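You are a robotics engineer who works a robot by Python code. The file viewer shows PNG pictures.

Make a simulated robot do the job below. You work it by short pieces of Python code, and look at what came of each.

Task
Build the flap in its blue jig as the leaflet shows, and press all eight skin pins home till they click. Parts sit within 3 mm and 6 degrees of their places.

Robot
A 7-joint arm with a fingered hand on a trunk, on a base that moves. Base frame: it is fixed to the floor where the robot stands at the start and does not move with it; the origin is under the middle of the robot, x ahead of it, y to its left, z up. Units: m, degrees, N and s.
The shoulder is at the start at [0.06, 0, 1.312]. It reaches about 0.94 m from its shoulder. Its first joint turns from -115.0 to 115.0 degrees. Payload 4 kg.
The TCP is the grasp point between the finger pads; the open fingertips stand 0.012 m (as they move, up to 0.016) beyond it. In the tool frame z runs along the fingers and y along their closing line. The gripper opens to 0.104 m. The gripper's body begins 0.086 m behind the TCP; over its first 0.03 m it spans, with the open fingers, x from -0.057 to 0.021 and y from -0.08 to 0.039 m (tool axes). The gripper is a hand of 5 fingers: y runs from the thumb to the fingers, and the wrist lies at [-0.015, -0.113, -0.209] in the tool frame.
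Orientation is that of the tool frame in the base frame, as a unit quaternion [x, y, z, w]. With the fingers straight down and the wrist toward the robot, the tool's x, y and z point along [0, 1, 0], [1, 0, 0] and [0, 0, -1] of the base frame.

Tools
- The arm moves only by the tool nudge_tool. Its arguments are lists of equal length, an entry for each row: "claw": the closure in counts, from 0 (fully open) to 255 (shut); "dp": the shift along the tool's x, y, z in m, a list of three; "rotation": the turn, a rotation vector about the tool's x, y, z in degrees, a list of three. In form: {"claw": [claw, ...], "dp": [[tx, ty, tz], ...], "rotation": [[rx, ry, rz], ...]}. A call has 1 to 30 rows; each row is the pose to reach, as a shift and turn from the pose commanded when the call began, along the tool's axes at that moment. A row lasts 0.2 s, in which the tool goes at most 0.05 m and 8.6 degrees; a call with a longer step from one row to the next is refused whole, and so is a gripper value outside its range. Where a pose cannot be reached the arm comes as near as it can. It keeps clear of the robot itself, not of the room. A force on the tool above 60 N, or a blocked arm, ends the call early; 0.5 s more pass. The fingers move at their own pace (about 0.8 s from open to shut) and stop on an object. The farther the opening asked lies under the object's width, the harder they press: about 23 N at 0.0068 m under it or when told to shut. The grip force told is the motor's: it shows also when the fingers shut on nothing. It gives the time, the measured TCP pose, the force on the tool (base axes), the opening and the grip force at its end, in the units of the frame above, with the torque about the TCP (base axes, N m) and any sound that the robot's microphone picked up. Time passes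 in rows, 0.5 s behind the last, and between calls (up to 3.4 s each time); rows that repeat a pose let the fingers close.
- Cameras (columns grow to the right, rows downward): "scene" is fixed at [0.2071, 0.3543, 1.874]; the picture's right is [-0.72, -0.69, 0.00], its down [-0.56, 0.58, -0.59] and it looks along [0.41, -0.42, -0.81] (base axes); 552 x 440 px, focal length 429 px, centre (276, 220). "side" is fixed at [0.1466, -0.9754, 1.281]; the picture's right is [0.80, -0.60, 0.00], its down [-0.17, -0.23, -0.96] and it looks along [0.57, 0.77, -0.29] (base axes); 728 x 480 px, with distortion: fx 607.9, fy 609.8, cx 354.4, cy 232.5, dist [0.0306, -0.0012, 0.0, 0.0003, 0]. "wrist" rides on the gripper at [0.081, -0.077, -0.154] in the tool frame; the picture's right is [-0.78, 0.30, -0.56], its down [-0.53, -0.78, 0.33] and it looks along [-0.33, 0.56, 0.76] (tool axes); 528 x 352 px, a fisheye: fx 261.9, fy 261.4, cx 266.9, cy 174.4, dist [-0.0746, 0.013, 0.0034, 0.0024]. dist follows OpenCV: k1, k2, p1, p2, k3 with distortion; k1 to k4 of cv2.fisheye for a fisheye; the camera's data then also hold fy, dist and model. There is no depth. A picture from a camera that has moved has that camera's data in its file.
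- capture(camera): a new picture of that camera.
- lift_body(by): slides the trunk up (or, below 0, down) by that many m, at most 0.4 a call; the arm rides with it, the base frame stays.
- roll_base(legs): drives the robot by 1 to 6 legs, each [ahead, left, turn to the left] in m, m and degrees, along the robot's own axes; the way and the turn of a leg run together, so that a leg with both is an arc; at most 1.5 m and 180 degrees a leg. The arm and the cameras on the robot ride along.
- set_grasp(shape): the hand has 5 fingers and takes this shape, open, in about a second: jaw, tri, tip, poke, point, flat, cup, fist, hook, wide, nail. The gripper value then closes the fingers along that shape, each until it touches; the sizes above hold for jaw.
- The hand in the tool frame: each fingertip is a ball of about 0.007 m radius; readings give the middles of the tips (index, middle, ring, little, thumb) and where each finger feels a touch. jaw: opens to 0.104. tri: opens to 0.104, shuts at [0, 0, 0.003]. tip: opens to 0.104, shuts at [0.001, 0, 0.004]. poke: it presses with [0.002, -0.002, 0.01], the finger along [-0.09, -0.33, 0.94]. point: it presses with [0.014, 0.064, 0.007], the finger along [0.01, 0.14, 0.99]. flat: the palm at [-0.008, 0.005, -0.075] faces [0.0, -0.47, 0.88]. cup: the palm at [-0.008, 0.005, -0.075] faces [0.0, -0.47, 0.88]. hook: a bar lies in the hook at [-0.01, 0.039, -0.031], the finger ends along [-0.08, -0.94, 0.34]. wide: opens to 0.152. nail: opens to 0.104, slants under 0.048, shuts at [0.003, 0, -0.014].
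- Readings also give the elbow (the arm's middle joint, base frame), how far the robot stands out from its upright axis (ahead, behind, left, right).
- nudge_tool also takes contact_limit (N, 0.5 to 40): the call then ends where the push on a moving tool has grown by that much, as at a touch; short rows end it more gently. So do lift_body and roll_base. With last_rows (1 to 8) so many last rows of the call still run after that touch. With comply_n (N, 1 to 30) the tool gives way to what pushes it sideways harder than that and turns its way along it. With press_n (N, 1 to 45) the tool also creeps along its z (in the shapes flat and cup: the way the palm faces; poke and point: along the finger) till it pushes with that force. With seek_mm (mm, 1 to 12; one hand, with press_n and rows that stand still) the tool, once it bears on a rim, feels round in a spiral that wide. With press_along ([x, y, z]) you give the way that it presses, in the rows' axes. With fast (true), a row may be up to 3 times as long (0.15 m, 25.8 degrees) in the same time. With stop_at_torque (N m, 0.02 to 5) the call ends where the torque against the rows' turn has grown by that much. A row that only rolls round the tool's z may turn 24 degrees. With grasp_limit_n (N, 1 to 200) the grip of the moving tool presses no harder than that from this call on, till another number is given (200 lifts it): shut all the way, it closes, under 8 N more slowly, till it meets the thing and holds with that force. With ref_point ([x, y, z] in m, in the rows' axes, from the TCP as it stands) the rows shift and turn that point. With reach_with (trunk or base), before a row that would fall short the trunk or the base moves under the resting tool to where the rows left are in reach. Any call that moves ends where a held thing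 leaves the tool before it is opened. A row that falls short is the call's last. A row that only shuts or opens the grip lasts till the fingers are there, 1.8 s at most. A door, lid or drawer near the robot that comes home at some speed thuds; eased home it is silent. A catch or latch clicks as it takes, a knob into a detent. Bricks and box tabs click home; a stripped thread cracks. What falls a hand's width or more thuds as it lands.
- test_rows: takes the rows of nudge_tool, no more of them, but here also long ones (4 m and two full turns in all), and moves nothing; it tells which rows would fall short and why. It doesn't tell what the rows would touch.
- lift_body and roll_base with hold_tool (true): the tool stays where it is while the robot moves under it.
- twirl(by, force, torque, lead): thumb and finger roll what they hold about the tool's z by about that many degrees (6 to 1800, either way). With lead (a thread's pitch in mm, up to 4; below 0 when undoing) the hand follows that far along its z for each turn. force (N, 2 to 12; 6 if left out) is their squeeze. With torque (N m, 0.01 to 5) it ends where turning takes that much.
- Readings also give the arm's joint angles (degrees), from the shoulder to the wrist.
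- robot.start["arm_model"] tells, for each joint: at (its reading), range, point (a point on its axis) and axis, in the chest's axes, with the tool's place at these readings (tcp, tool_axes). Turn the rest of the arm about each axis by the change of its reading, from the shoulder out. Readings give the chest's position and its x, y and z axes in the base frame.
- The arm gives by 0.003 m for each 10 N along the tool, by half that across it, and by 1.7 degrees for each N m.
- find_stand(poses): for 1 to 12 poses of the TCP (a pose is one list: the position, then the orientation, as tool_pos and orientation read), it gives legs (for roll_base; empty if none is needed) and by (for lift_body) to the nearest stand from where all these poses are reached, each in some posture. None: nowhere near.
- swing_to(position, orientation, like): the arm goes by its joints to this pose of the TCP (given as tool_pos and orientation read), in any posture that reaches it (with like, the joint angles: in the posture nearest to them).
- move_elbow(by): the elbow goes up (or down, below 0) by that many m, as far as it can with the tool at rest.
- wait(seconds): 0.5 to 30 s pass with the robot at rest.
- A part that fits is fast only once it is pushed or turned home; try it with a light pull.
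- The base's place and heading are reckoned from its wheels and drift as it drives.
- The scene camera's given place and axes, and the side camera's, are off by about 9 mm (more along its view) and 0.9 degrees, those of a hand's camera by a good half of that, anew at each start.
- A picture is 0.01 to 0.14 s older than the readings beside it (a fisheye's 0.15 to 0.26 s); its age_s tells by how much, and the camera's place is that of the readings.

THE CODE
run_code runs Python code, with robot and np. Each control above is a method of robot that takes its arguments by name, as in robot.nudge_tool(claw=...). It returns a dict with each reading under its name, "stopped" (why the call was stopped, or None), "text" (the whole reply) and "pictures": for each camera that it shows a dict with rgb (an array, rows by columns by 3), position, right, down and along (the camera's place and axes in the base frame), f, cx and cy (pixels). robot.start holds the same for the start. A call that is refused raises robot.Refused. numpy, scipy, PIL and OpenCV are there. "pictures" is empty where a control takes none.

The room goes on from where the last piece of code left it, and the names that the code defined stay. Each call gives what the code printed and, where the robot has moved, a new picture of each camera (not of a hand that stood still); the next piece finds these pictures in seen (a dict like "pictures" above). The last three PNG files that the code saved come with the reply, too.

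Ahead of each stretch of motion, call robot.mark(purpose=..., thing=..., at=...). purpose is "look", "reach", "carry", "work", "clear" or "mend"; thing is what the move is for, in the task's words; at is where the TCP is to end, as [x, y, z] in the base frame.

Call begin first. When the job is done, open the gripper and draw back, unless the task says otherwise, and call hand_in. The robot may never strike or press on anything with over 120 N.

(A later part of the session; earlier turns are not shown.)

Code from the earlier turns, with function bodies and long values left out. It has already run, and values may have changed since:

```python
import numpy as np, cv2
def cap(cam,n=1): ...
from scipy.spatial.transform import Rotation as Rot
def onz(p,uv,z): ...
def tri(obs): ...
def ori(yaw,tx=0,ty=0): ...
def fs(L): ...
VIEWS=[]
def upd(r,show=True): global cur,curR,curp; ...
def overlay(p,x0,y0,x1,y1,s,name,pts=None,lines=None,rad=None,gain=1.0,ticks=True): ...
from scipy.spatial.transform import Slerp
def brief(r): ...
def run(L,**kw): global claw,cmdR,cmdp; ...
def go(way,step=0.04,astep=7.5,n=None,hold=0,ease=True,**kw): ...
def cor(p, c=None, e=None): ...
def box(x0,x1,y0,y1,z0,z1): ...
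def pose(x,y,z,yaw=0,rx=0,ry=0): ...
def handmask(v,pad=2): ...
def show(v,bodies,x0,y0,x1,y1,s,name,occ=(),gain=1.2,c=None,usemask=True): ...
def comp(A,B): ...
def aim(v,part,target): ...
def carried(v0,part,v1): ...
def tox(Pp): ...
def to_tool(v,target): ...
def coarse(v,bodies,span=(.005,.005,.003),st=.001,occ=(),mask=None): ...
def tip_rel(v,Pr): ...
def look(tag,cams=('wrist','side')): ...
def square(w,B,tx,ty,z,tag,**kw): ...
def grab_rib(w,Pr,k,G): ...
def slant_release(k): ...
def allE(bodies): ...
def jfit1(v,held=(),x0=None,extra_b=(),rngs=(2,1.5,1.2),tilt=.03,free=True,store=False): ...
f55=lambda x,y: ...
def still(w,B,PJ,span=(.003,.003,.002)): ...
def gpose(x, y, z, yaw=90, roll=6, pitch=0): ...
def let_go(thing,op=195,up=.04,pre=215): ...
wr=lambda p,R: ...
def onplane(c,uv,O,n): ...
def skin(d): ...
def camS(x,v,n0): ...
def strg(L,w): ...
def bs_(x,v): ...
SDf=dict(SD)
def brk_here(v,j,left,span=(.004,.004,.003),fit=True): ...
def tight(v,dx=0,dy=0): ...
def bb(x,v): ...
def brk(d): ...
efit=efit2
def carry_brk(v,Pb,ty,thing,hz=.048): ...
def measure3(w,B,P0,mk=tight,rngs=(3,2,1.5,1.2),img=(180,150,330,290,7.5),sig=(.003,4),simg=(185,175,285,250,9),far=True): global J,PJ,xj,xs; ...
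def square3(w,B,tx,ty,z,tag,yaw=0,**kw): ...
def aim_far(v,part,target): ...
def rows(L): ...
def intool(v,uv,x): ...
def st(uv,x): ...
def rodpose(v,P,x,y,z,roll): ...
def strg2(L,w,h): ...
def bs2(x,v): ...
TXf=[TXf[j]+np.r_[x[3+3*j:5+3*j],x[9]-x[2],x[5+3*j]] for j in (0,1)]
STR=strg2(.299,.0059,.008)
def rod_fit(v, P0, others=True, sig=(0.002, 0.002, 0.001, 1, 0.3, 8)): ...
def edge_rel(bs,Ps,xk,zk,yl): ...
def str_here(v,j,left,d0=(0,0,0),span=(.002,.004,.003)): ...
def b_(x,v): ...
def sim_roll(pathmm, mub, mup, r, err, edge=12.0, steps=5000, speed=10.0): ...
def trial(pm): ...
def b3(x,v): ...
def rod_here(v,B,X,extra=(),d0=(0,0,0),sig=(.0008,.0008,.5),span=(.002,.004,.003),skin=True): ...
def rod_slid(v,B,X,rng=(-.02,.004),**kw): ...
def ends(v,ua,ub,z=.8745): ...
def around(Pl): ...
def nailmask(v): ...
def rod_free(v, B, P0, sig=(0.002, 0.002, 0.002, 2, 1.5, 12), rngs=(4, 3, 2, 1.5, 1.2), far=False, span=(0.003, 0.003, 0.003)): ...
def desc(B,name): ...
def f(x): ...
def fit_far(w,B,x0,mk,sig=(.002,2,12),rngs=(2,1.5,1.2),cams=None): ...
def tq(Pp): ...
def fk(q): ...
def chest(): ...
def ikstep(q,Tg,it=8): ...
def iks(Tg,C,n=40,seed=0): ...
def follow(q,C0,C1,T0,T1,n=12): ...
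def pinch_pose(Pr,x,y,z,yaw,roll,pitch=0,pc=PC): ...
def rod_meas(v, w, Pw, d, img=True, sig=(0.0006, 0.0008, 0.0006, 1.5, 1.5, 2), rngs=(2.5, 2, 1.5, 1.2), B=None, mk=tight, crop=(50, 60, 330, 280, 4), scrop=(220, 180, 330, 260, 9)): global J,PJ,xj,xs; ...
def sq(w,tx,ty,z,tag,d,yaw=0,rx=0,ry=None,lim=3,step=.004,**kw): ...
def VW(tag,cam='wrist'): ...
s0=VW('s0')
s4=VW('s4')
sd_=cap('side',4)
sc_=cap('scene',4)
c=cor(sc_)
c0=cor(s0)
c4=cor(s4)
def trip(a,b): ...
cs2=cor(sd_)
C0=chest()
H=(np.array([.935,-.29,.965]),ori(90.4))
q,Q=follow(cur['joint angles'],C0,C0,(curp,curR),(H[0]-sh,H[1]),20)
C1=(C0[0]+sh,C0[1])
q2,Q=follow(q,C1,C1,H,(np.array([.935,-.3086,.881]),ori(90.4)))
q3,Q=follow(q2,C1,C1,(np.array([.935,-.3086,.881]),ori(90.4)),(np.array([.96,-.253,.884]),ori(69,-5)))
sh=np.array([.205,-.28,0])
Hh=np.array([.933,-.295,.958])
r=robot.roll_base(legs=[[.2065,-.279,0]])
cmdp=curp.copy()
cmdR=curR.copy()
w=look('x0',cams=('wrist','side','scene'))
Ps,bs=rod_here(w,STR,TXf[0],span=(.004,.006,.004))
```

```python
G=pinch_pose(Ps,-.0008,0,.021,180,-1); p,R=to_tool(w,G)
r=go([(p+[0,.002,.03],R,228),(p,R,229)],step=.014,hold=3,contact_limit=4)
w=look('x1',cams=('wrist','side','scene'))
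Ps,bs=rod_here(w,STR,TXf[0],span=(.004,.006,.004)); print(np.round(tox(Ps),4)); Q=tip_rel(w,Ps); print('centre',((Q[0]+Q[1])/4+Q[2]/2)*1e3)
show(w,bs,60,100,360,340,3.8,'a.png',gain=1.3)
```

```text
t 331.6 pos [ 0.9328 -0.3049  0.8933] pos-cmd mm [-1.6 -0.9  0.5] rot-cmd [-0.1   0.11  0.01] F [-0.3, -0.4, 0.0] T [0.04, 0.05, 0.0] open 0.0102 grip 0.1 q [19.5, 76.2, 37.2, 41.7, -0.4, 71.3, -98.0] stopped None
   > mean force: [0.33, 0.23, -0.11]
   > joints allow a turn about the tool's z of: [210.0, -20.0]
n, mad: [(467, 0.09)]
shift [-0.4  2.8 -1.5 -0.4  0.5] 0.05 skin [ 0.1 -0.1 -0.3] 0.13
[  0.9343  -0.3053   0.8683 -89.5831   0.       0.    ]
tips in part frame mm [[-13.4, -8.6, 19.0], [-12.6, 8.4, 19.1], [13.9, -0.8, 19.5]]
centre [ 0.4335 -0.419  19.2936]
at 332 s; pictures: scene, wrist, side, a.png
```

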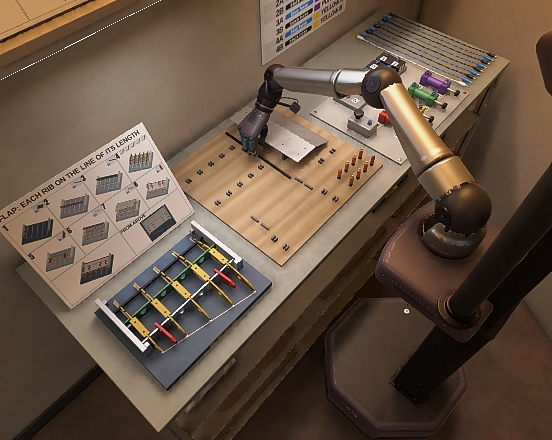

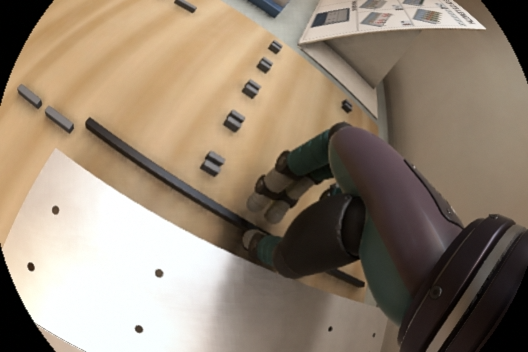

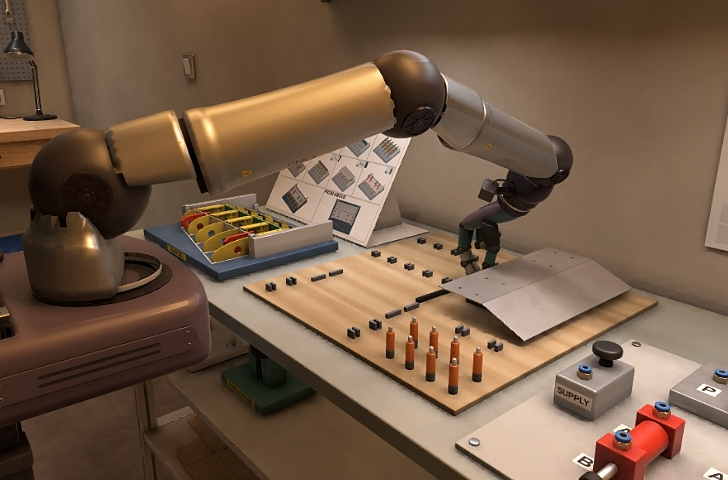

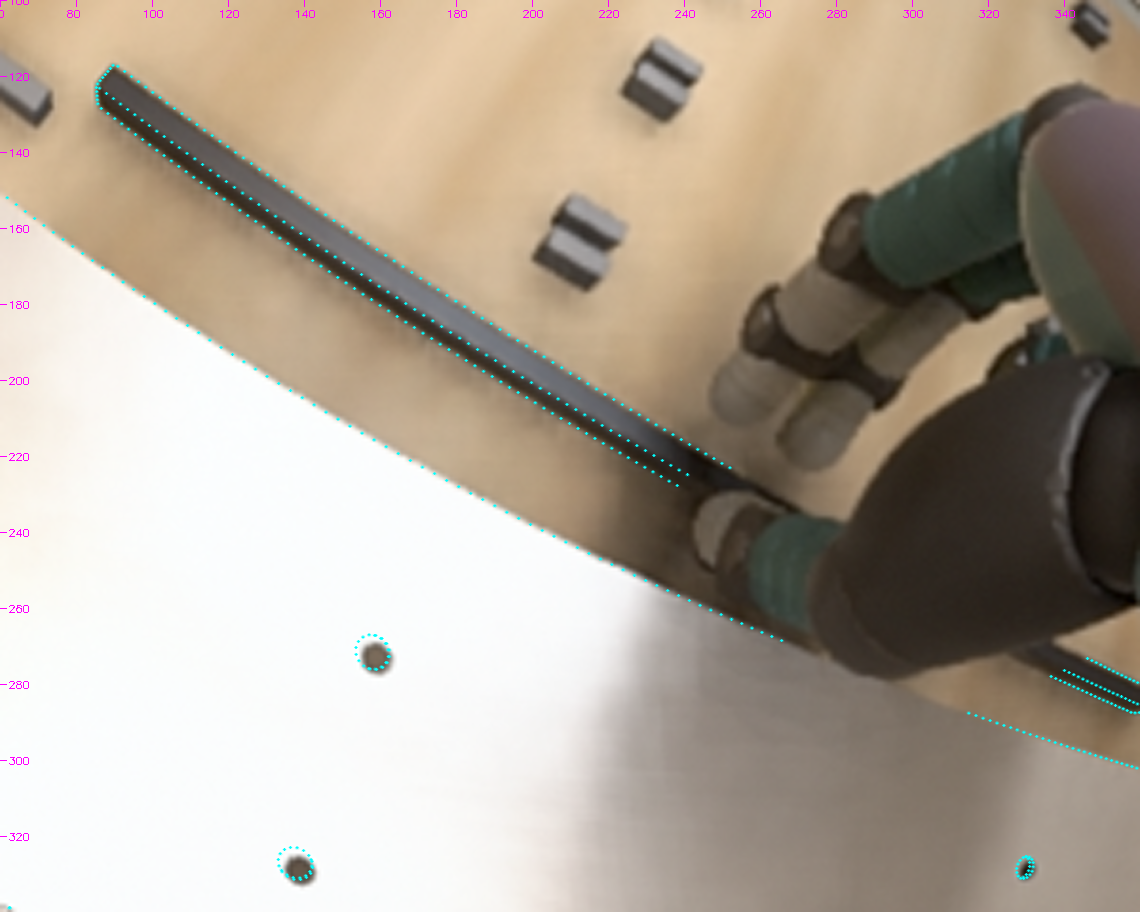

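```python
p=cmdp+Ps[1]@[-.0009,.0004,-.0118]
r=go([(cmdp+(p-cmdp)*[1,1,.15],None,238),(p,None,238)],step=.002,hold=1,ease=False,contact_limit=2)
w=look('x2',cams=('wrist','side','scene'))
Ps,bs=rod_here(w,STR,TXf[0],span=(.004,.006,.004)); print(np.round(tox(Ps),4)); Q=tip_rel(w,Ps); print('centre',((Q[0]+Q[1])/4+Q[2]/2)*1e3)
show(w,bs,160,150,360,300,5.5,'a.png',gain=1.5)
```

```text
t 333.4 pos [ 0.9343 -0.3021  0.8818] pos-cmd mm [-0.5  1.   0.8] rot-cmd [0.01 0.11 0.01] F [-0.1, -0.2, 0.8] T [0.04, -0.05, -0.03] open 0.0064 grip 0.0 q [19.1, 77.6, 37.1, 40.8, -0.5, 70.8, -98.4] stopped None
   > touch: [-, [-0.0132, 0.0083, 0.0115], -, -, -]
   > joints allow a turn about the tool's z of: [210.0, -20.0]
n, mad: [(388, 0.12)]
shift [ 1.3  2.4  1.7 -0.4  0.4] 0.17 skin [ 0.3 -0.1 -0.2] 0.24
[  0.936   -0.3058   0.8716 -89.465    0.       0.    ]
tips in part frame mm [[-12.8, -10.1, 5.7], [-12.5, 7.8, 5.7], [10.0, -1.0, 7.4]]
centre [-1.3248 -1.0811  6.5545]
at 333 s; pictures: scene, wrist, side, a.png
```

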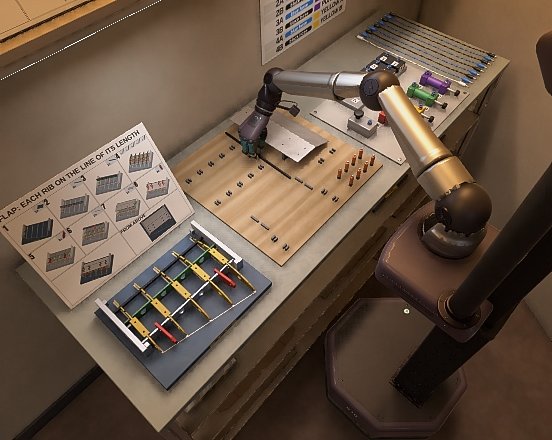

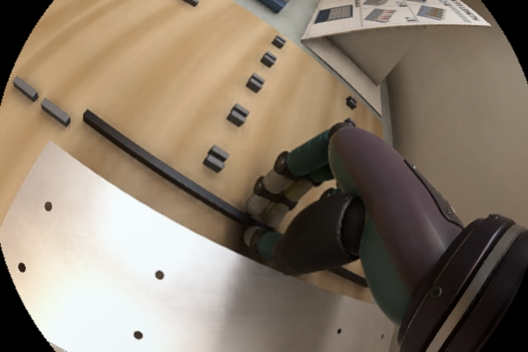

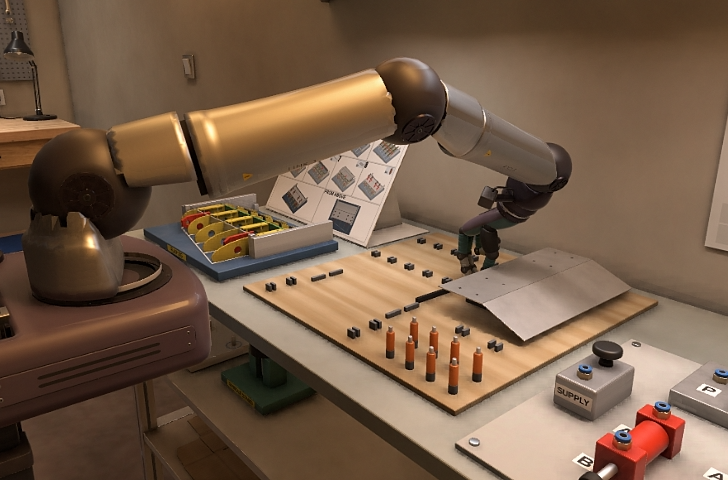

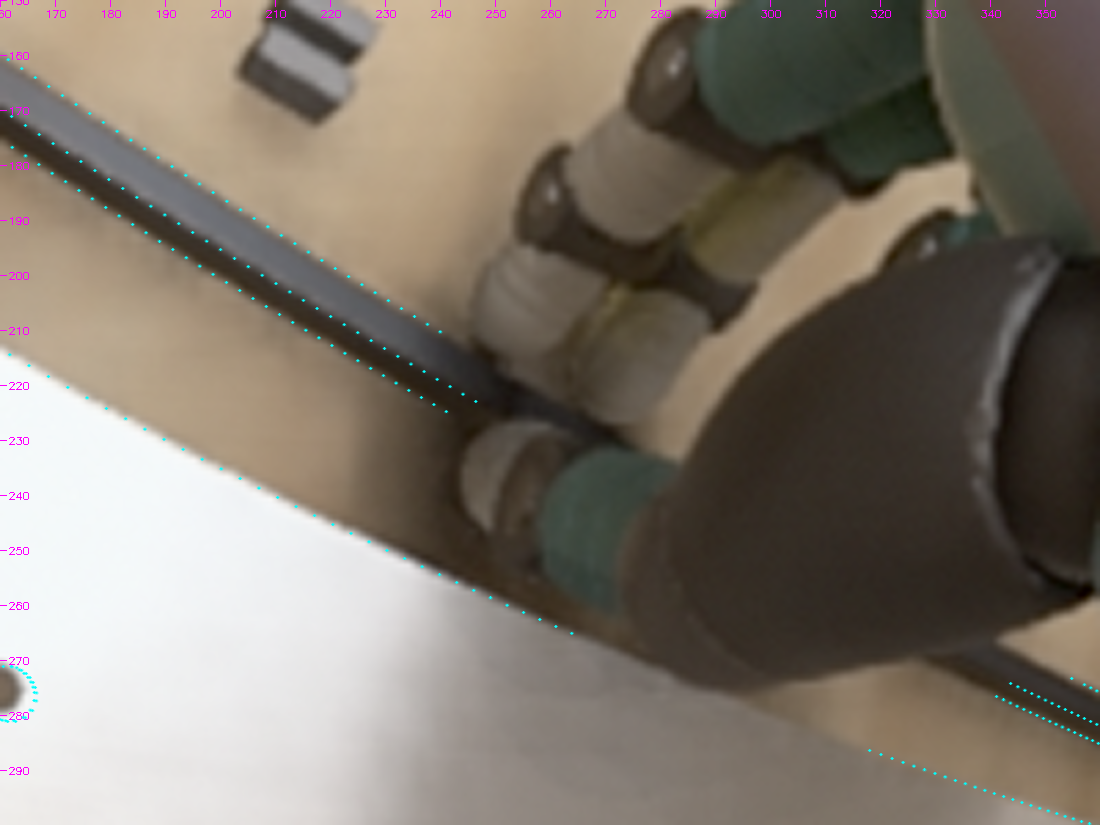

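```python
p=cmdp+[0,-.0004,-.0007]
run([(p,cmdR,c) for c in (246,255,255,255,255,255)],grasp_limit_n=6); print(cur['fingertips'])
w=look('x3',cams=('wrist','side','scene')); w['mask']=tight(w)
Ps0=comp(carried(VW('x2'),Ps,w),pose(-.0008,0,-.0018)); Ps=rod_free(w,STR,Ps0,sig=(.001,.001,.0005,1,.2,10),span=(.002,.002,.0001)); Q=tip_rel(w,Ps); print(np.round(tox(Ps),4))
show(w,[(STR,Ps)],70,90,360,300,4,'a.png',gain=1.5)
```

```text
t 334.9 pos [ 0.9341 -0.3032  0.8801] pos-cmd mm [-0.7  0.3 -0.2] rot-cmd [0.01 0.11 0.01] F [-1.1, 1.3, 2.3] T [0.07, 0.03, 0.04] open 0.0048 grip 6.0 q [19.1, 77.6, 37.1, 40.9, -0.4, 70.8, -98.4] stopped None
   > mean force: [-0.62, 0.88, 1.83]
   > touch: [[0.0068, 0.0082, 0.0076], [-0.008, 0.0038, 0.0029], -, -, [-0.0005, -0.002, 0.0028]]
   > joints allow a turn about the tool's z of: [210.0, -20.0]
[[0.0084, 0.01, 0.0043], [-0.0091, 0.009, 0.0028], [-0.0253, -0.0059, -0.0641], [-0.0362, -0.0077, -0.0688], [-0.0011, -0.0082, 0.0013]]
n, mad: [(161, 0.6)]
x -0.0000(0.0010), y 0.0026(0.0002), z -0.0000(0.0005), yaw -0.3268(0.1039), pitch -0.0064(0.1988), roll 21.8841(1.2201)
tips in part frame mm [[-9.5, -9.3, 3.9], [-9.3, 8.2, 5.6], [6.0, 0.2, 13.7]]
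[  0.9354  -0.3003   0.8699 -89.8008  -0.0611  21.9366]
at 335 s; pictures: scene, wrist, side, a.png
```

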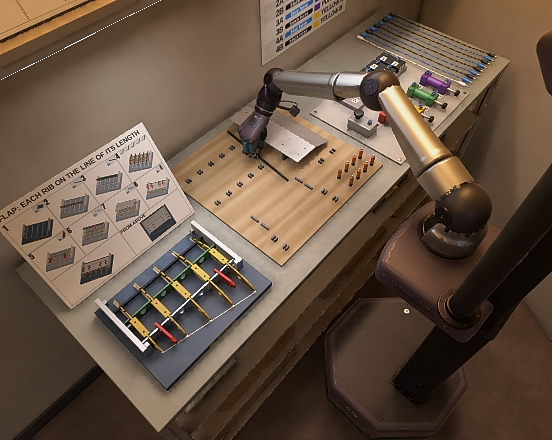

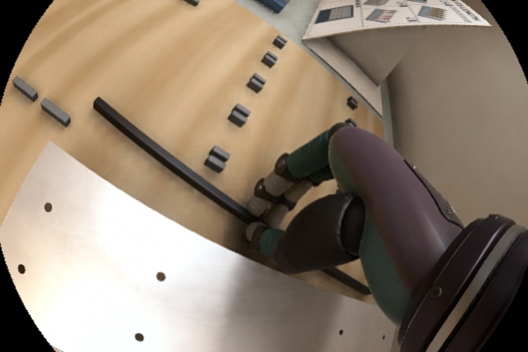

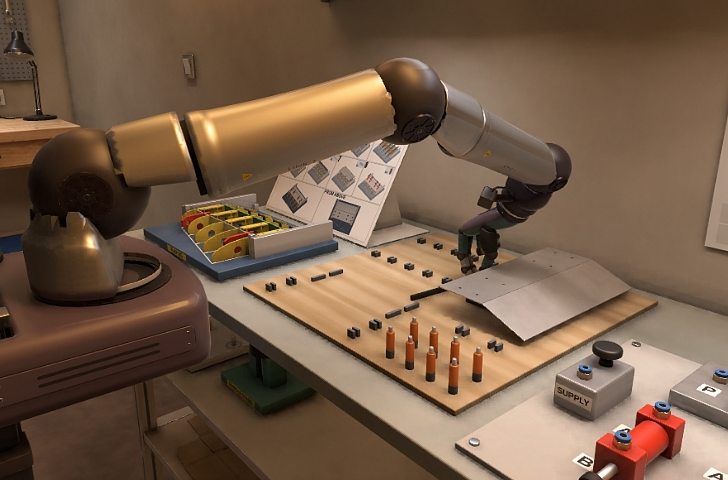

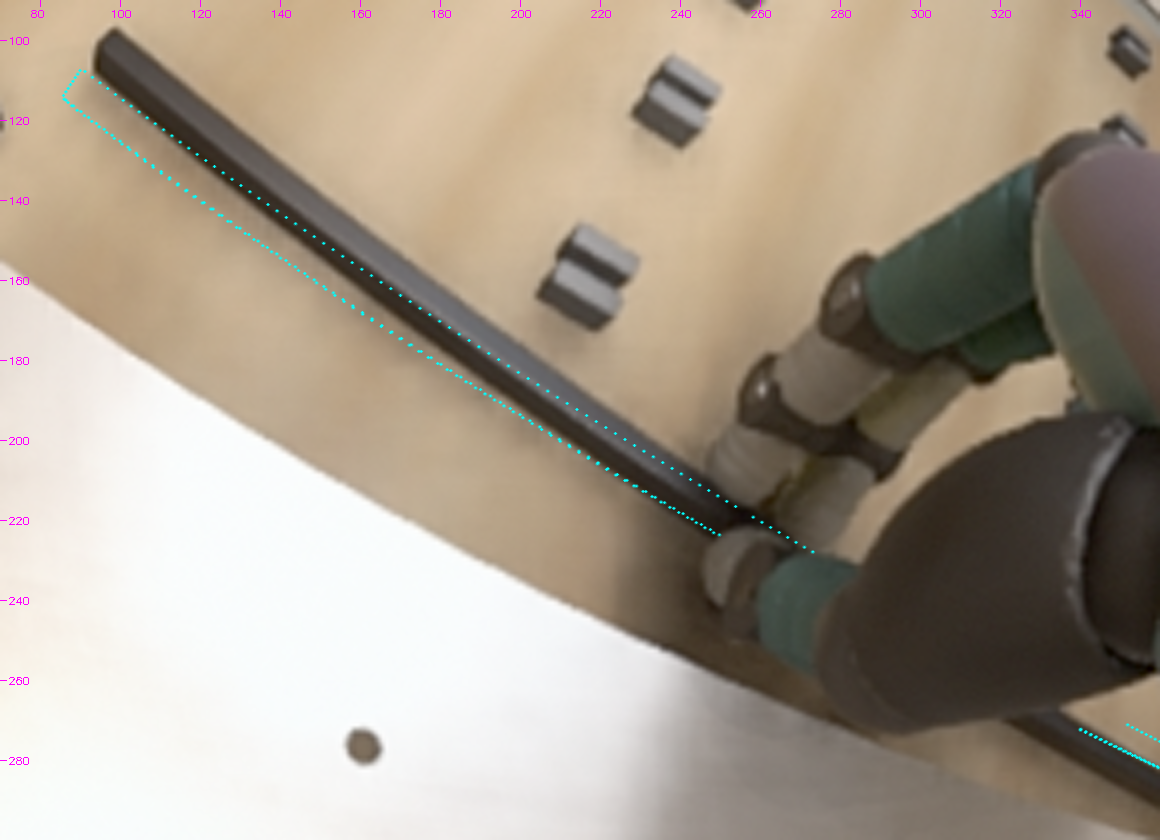

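```python
robot.mark(purpose='carry',thing='black stringer',at=[.93,-.243,.889])
x3=w; p0=cmdp.copy()
run([(p0+[0,dy,dz],cmdR,255) for dy,dz in [(0,.0012),(0,.0025),(0,.005),(.0005,.009),(.0015,.014),(.003,.018),(.003,.018),(.003,.018)]]); print(cur['fingertips'])
w=look('x4',cams=('wrist','side','scene')); w['mask']=tight(w)
overlay(w,70,70,380,310,3.7,'a.png',gain=1.5); overlay(w['far'][0],400,220,560,320,7,'b.png',gain=1.3)
```

```text
t 336.6 pos [ 0.9355 -0.3007  0.8973] pos-cmd mm [ 0.7 -0.2 -1. ] rot-cmd [-0.1   0.11  0.01] F [0.2, 0.1, -1.0] T [-0.02, 0.02, -0.01] open 0.0048 grip 5.9 q [19.1, 75.9, 37.2, 41.4, -0.3, 71.6, -97.5] stopped None
   > mean force: [0.02, 0.07, 0.05]
   > touch: [[0.0082, 0.0051, 0.0031], [-0.0076, 0.0023, 0.0034], -, -, [0.0002, -0.0017, 0.003]]
   > joints allow a turn about the tool's z of: [210.0, -20.0]
[[0.0084, 0.01, 0.0043], [-0.0091, 0.009, 0.0028], [-0.0242, -0.0054, -0.0648], [-0.0375, -0.006, -0.0705], [-0.0011, -0.0082, 0.0013]]
at 337 s; pictures: scene, wrist, side, a.png, b.png
```

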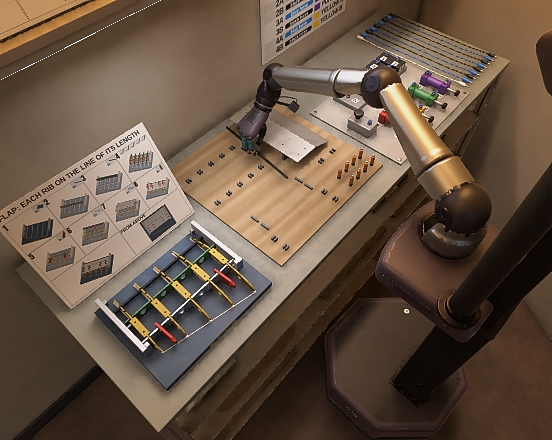

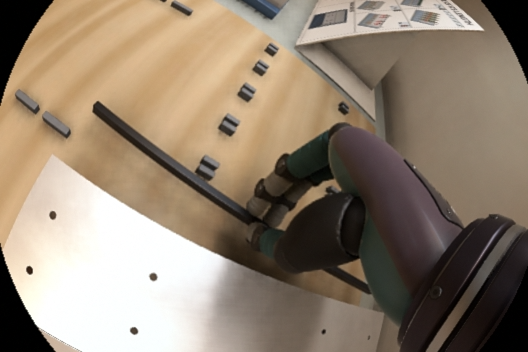

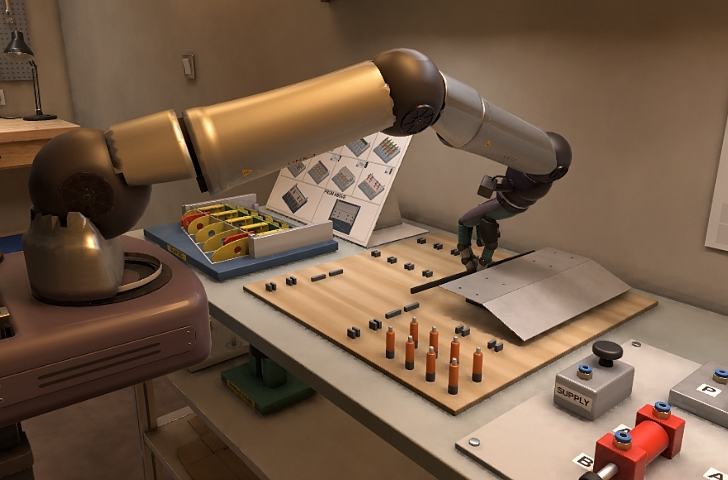

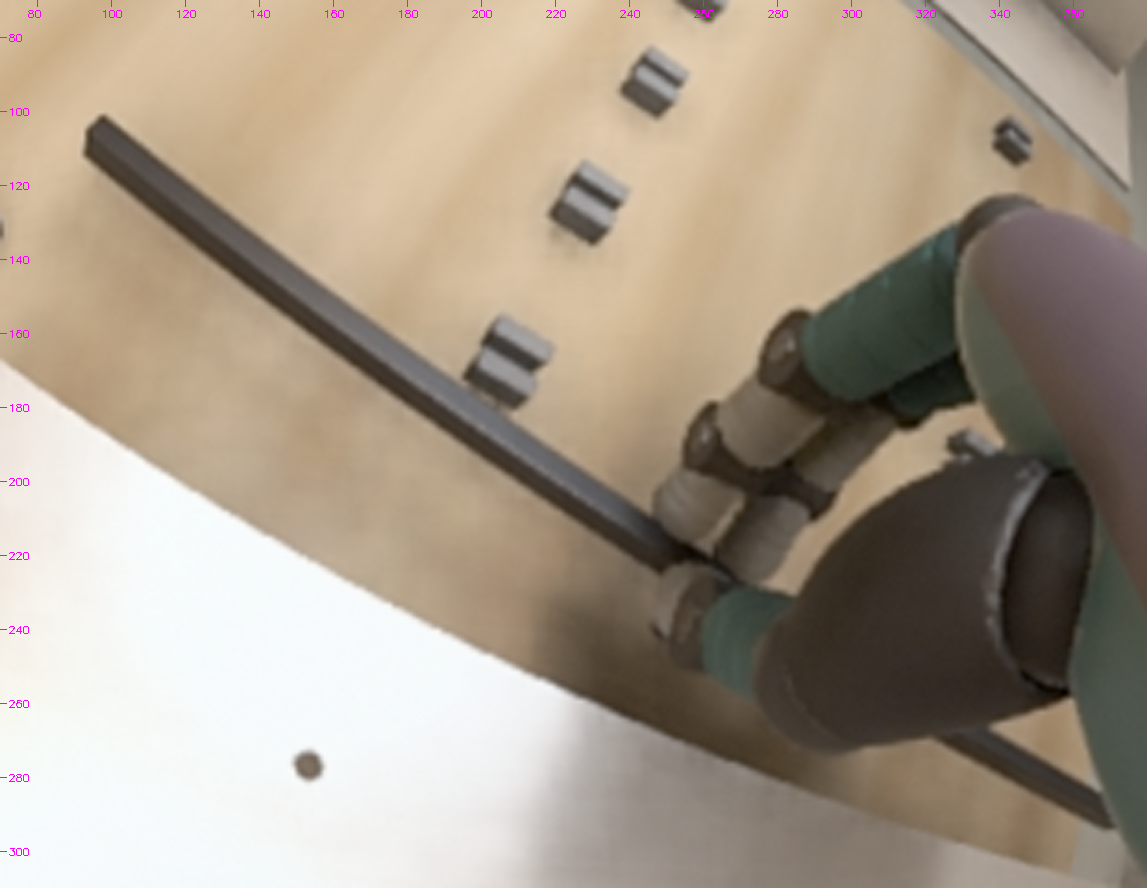

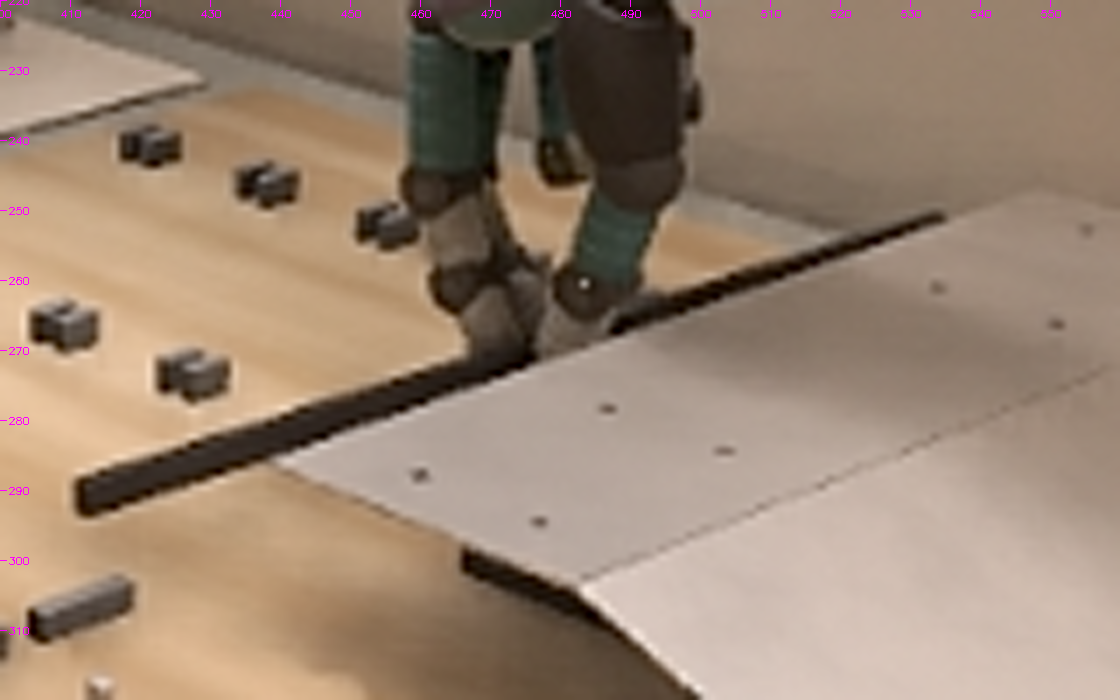

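```python
P0=comp(carried(x3,pose(.9354,-.3030,.8699,-93.7),w),pose(0,0,0,0,1.5,0))
Ps=rod_free(w,STR,P0,sig=(.0015,.0015,.0015,1.5,1.5,8),far=True,span=(.002,.002,.002),rngs=(5,3,2,1.5,1.2)); Q=tip_rel(w,Ps); print(np.round(tox(Ps),4))
# clip model and its fit in the first view from this stand
CL=[box(-.006,.006,.002,.006,0,.009),box(-.006,.006,-.006,-.002,0,.009)]
vx=VW('x0'); 
def clips(x): 
    Bq=pose(x[0],x[1],x[2],x[3]); return [(CL,comp(Bq,pose(dx,k*x[4],0))) for k in range(5) for dx in (0,x[5])]
xc=np.r_[.8868,-.277,.869,2.5,.048,.1285]; vx['mask']=handmask(vx); xc[:3]+=coarse(vx,clips(xc),span=(.003,.003,.002))
xc=efit([vx],lambda x,v:clips(x),xc,[.002,.002,.001,.5,.001,.001],rngs=(3,2,1.5,1.2),names='x y z yaw pitch dx')
xc2=xc.copy(); xc2[:3]+=coarse(w,clips(xc),span=(.003,.003,.002)); xc2=efit([w],lambda x,v:clips(x),xc2,[.002,.002,.001,.1,.0001,.0001],rngs=(3,2,1.5,1.2),names='x y z yaw pitch dx')
show(w,[(STR,Ps)]+clips(xc2),70,30,380,310,3.6,'a.png',gain=1.5); show(w['far'][0],[(STR,Ps)]+clips(xc),400,220,560,320,7,'b.png',gain=1.3)
```

```text
n, mad: [(286, 0.13), (167, 0.55), (79, 0.85)]
x -0.0010(0.0003), y 0.0002(0.0001), z 0.0011(0.0002), yaw 0.3789(0.0668), pitch 0.4730(0.1309), roll -5.0347(0.5979)
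tips in part frame mm [[-9.1, -8.7, 7.1], [-9.2, 8.9, 8.0], [8.6, 2.1, 8.5]]
[  0.9358  -0.301    0.8864 -93.5555   2.079   -5.1279]
n, mad: [(222, 0.32)]
x 0.8839(0.0002), y -0.2783(0.0004), z 0.8709(0.0009), yaw 2.3855(0.0946), pitch 0.0479(0.0002), dx 0.1288(0.0007)
n, mad: [(279, 0.38)]
x 0.8854(0.0001), y -0.2754(0.0003), z 0.8706(0.0004), yaw 2.4004(0.0582), pitch 0.0478(0.0001), dx 0.1288(0.0001)
at 337 s; pictures: a.png, b.png
```

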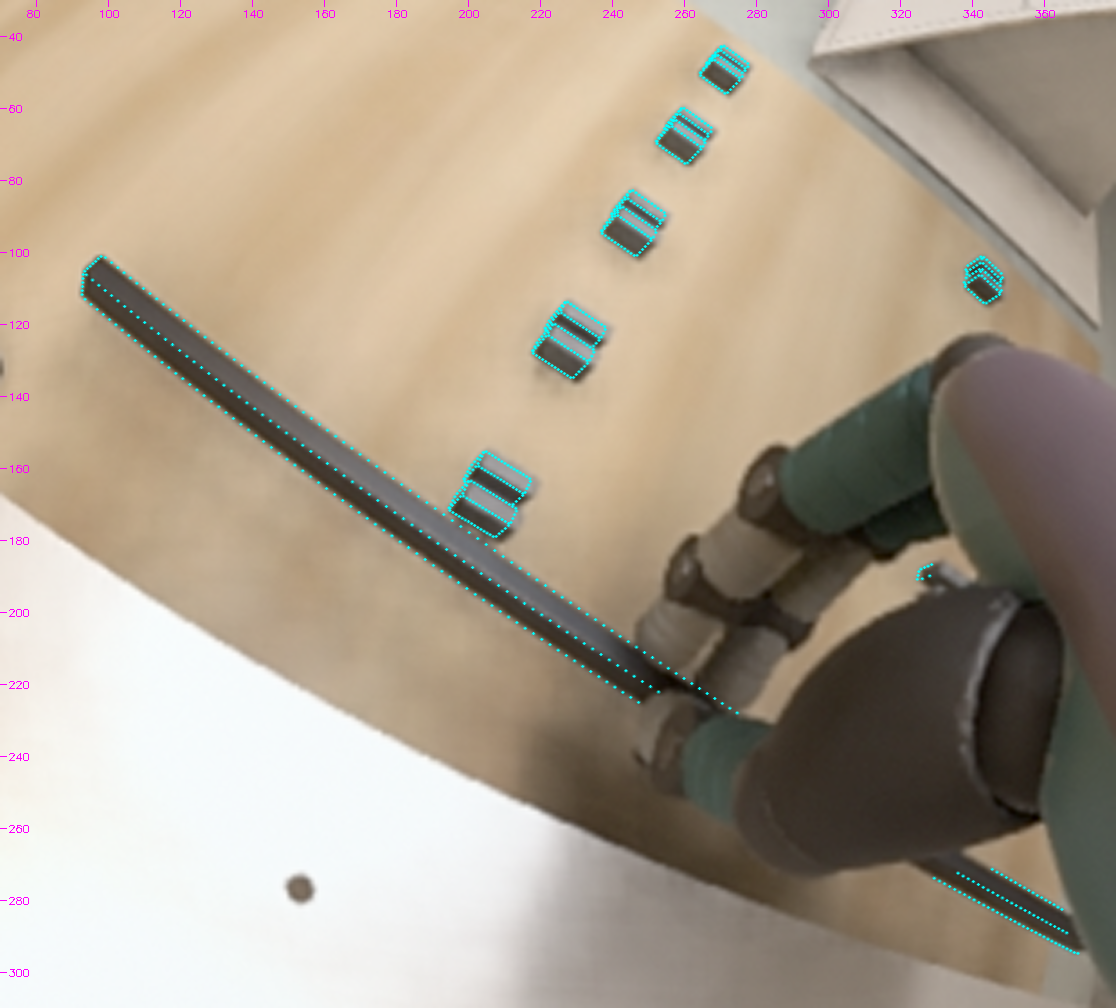

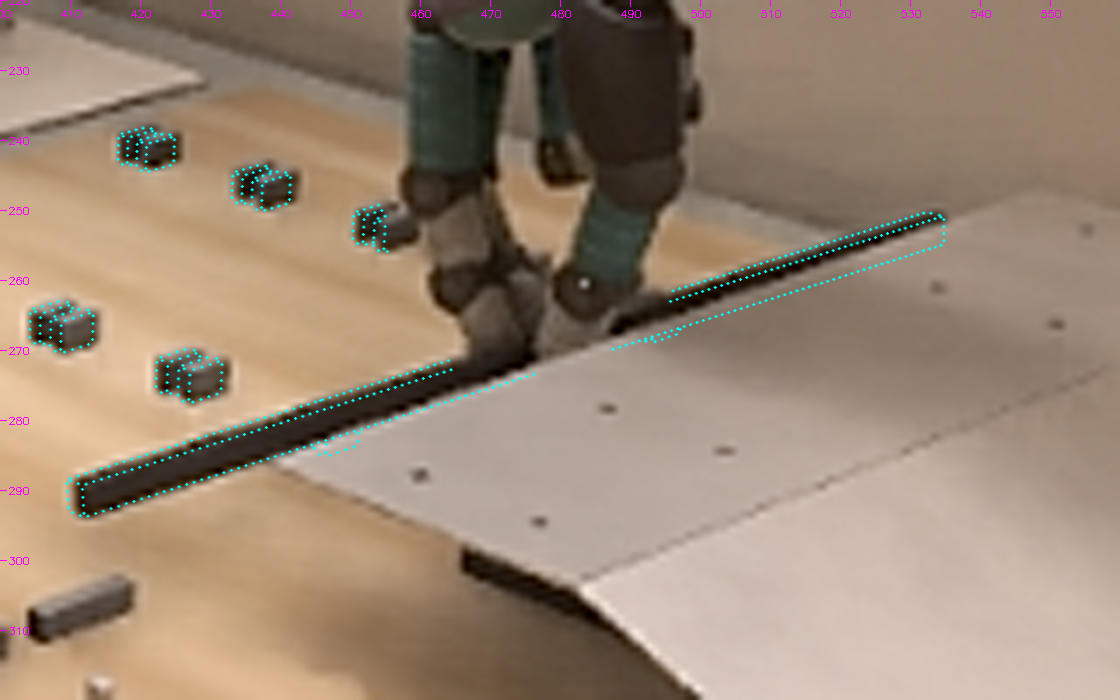

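```python
def bridge(xc,s=.046):
    Cq=clips(xc); a=Cq[2][1][0]; b=Cq[1][1][0]; u=(b-a)/np.linalg.norm(b-a); c=a+u*s
    return pose(c[0],c[1],c[2]+.009,-90+np.degrees(np.arctan2(u[1],u[0]))),a,b
Tb,a_,b_=bridge(xc2); print(np.round(tox(Tb),4),a_,b_)
p,R=aim(w,Ps,comp(Tb,pose(0,0,.005,0,0,-1)))
sl=Slerp([0,1],Rot.from_matrix([cmdR,R])); x4=w; P4=Ps
go([((cmdp+p)/2+[0,0,.005],sl(.5).as_matrix()),(p,R)],step=.012,astep=3,hold=3)
w=look('x5',cams=('wrist','side','scene')); w['mask']=tight(w)
Ps=rod_free(w,STR,carried(x4,P4,w),sig=(.0008,.0008,.0008,1.5,1.5,6),far=False,span=(.001,.001,.0001),rngs=(4,3,2,1.5,1.2)); Q=tip_rel(w,Ps); print(np.round(tox(Ps),4))
def clipfit(w,xc):
    y=xc.copy(); y[:3]+=coarse(w,clips(xc),span=(.003,.003,.002)); return efit([w],lambda x,v:clips(x),y,[.002,.002,.001,.1,.0001,.0001],occ=lambda x:[(STR,Ps)],rngs=(3,2,1.5,1.2),names='x y z yaw pitch dx')
xc3=clipfit(w,xc2); Tb,a_,b_=bridge(xc3); print('clips in rod frame',np.round((np.array([a_,b_])+[0,0,.009]-Ps[0])@Ps[1]*1e3,1))
show(w,[(STR,Ps)]+clips(xc3),70,60,380,310,3.6,'a.png',gain=1.5); show(w['far'][0],[(STR,Ps)]+clips(xc3),360,210,560,320,6,'b.png',gain=1.3)
```

```text
[   0.9272   -0.2418    0.8796 -107.9783    0.        0.    ] [ 0.8834 -0.2276  0.8706] [ 1.0141 -0.27    0.8706]
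t 338.9 pos [ 0.9275 -0.2434  0.8955] pos-cmd mm [ 1.1 -1.3 -1. ] rot-cmd [-0.07  0.12  0.17] F [-0.4, -0.8, 0.5] T [0.02, 0.0, -0.02] open 0.0056 grip 5.4 q [20.2, 71.5, 38.3, 55.6, 5.1, 54.3, -85.9] stopped None
   > mean force: [0.27, 0.08, -0.43]
   > touch: [[0.0093, 0.0028, 0.0031], [-0.0085, 0.003, 0.0025], -, -, [-0.0007, -0.0037, 0.0033]]
   > joints allow a turn about the tool's z of: [190.0, -40.0]
n, mad: [(139, 0.5)]
x -0.0000(0.0007), y -0.0007(0.0004), z -0.0004(0.0007), yaw -0.4499(0.3873), pitch 1.0344(0.6765), roll -8.1286(1.4327)
tips in part frame mm [[-7.5, -9.0, 10.3], [-9.3, 9.3, 8.2], [8.5, 2.0, 7.7]]
[   0.9257   -0.2439    0.8836 -108.3311    0.9044   -9.1882]
n, mad: [(334, 0.43)]
x 0.8839(0.0001), y -0.2763(0.0001), z 0.8710(0.0003), yaw 2.4607(0.0480), pitch 0.0478(0.0001), dx 0.1288(0.0001)
clips in rod frame [[ -1.3 -46.5  -2.7]
 [ -2.4  90.8  -4.7]]
at 339 s; pictures: scene, wrist, side, a.png, b.png
```

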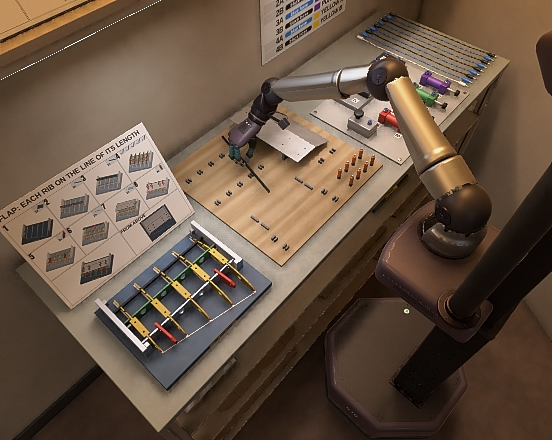

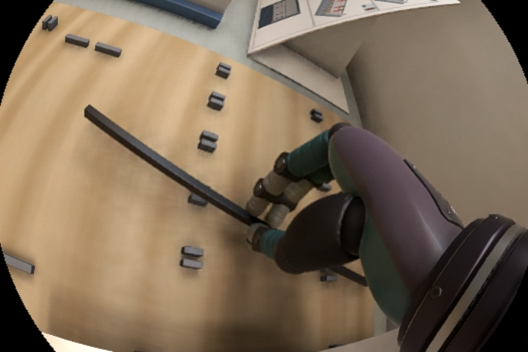

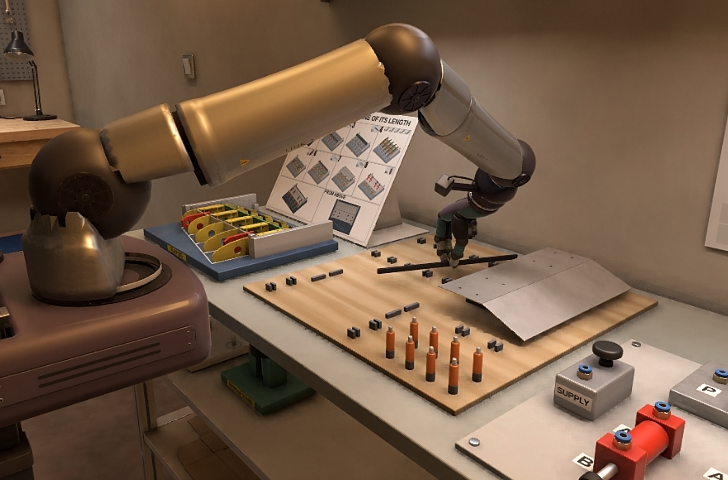

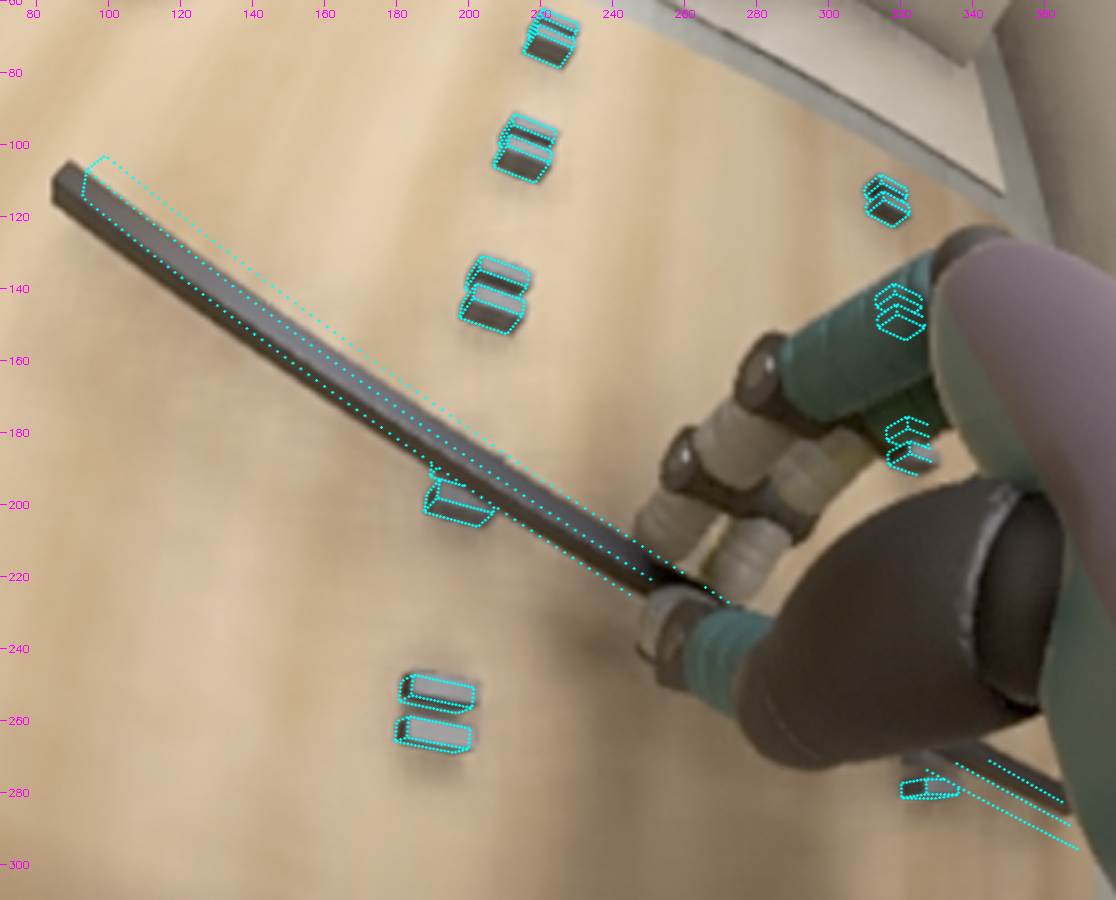

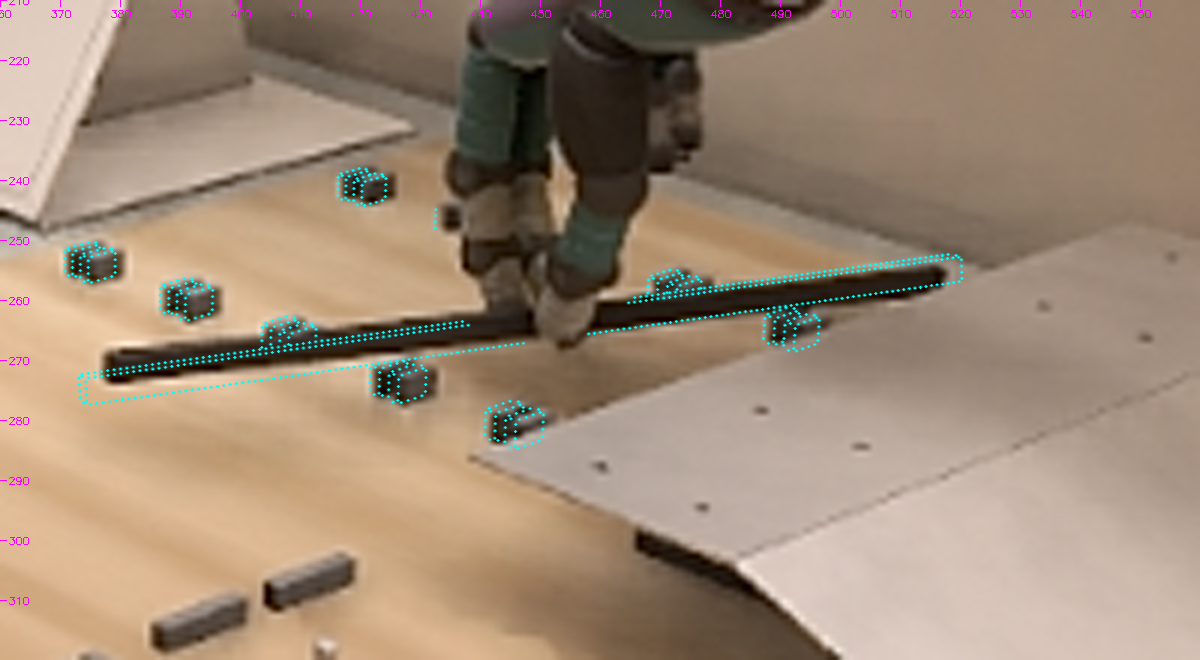

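```python
P0=comp(carried(x4,P4,w),pose(0,0,0,2.3,-1.8,0))
Ps=rod_free(w,STR,P0,sig=(.001,.001,.001,1.5,1.5,6),far=True,span=(.001,.001,.0001),rngs=(4,3,2,1.5,1.2)); Q=tip_rel(w,Ps); print(np.round(tox(Ps),4))
xc3=clipfit(w,xc2); Tb,a_,b_=bridge(xc3); print('clips in rod frame',np.round((np.array([a_,b_])+[0,0,.009]-Ps[0])@Ps[1]*1e3,1))
show(w,[(STR,Ps)]+clips(xc3),70,60,380,310,3.6,'a.png',gain=1.5); show(w['far'][0],[(STR,Ps)]+clips(xc3),360,210,560,320,6,'b.png',gain=1.3)
```

```text
n, mad: [(263, 0.16), (195, 0.2), (64, 0.58)]
x 0.0002(0.0002), y -0.0006(0.0001), z 0.0009(0.0001), yaw 1.6800(0.0591), pitch -0.6575(0.0839), roll 0.6886(0.5906)
tips in part frame mm [[-9.0, -9.0, 7.3], [-9.0, 9.6, 6.0], [8.1, 0.8, 7.8]]
[   0.926    -0.2433    0.8848 -103.8058   -2.6793   -0.3059]
n, mad: [(336, 0.42)]
x 0.8839(0.0001), y -0.2763(0.0001), z 0.8709(0.0003), yaw 2.4643(0.0470), pitch 0.0478(0.0001), dx 0.1288(0.0001)
clips in rod frame [[ -3.8 -46.1  -7. ]
 [  6.   90.7  -0.6]]
at 339 s; pictures: a.png, b.png
```

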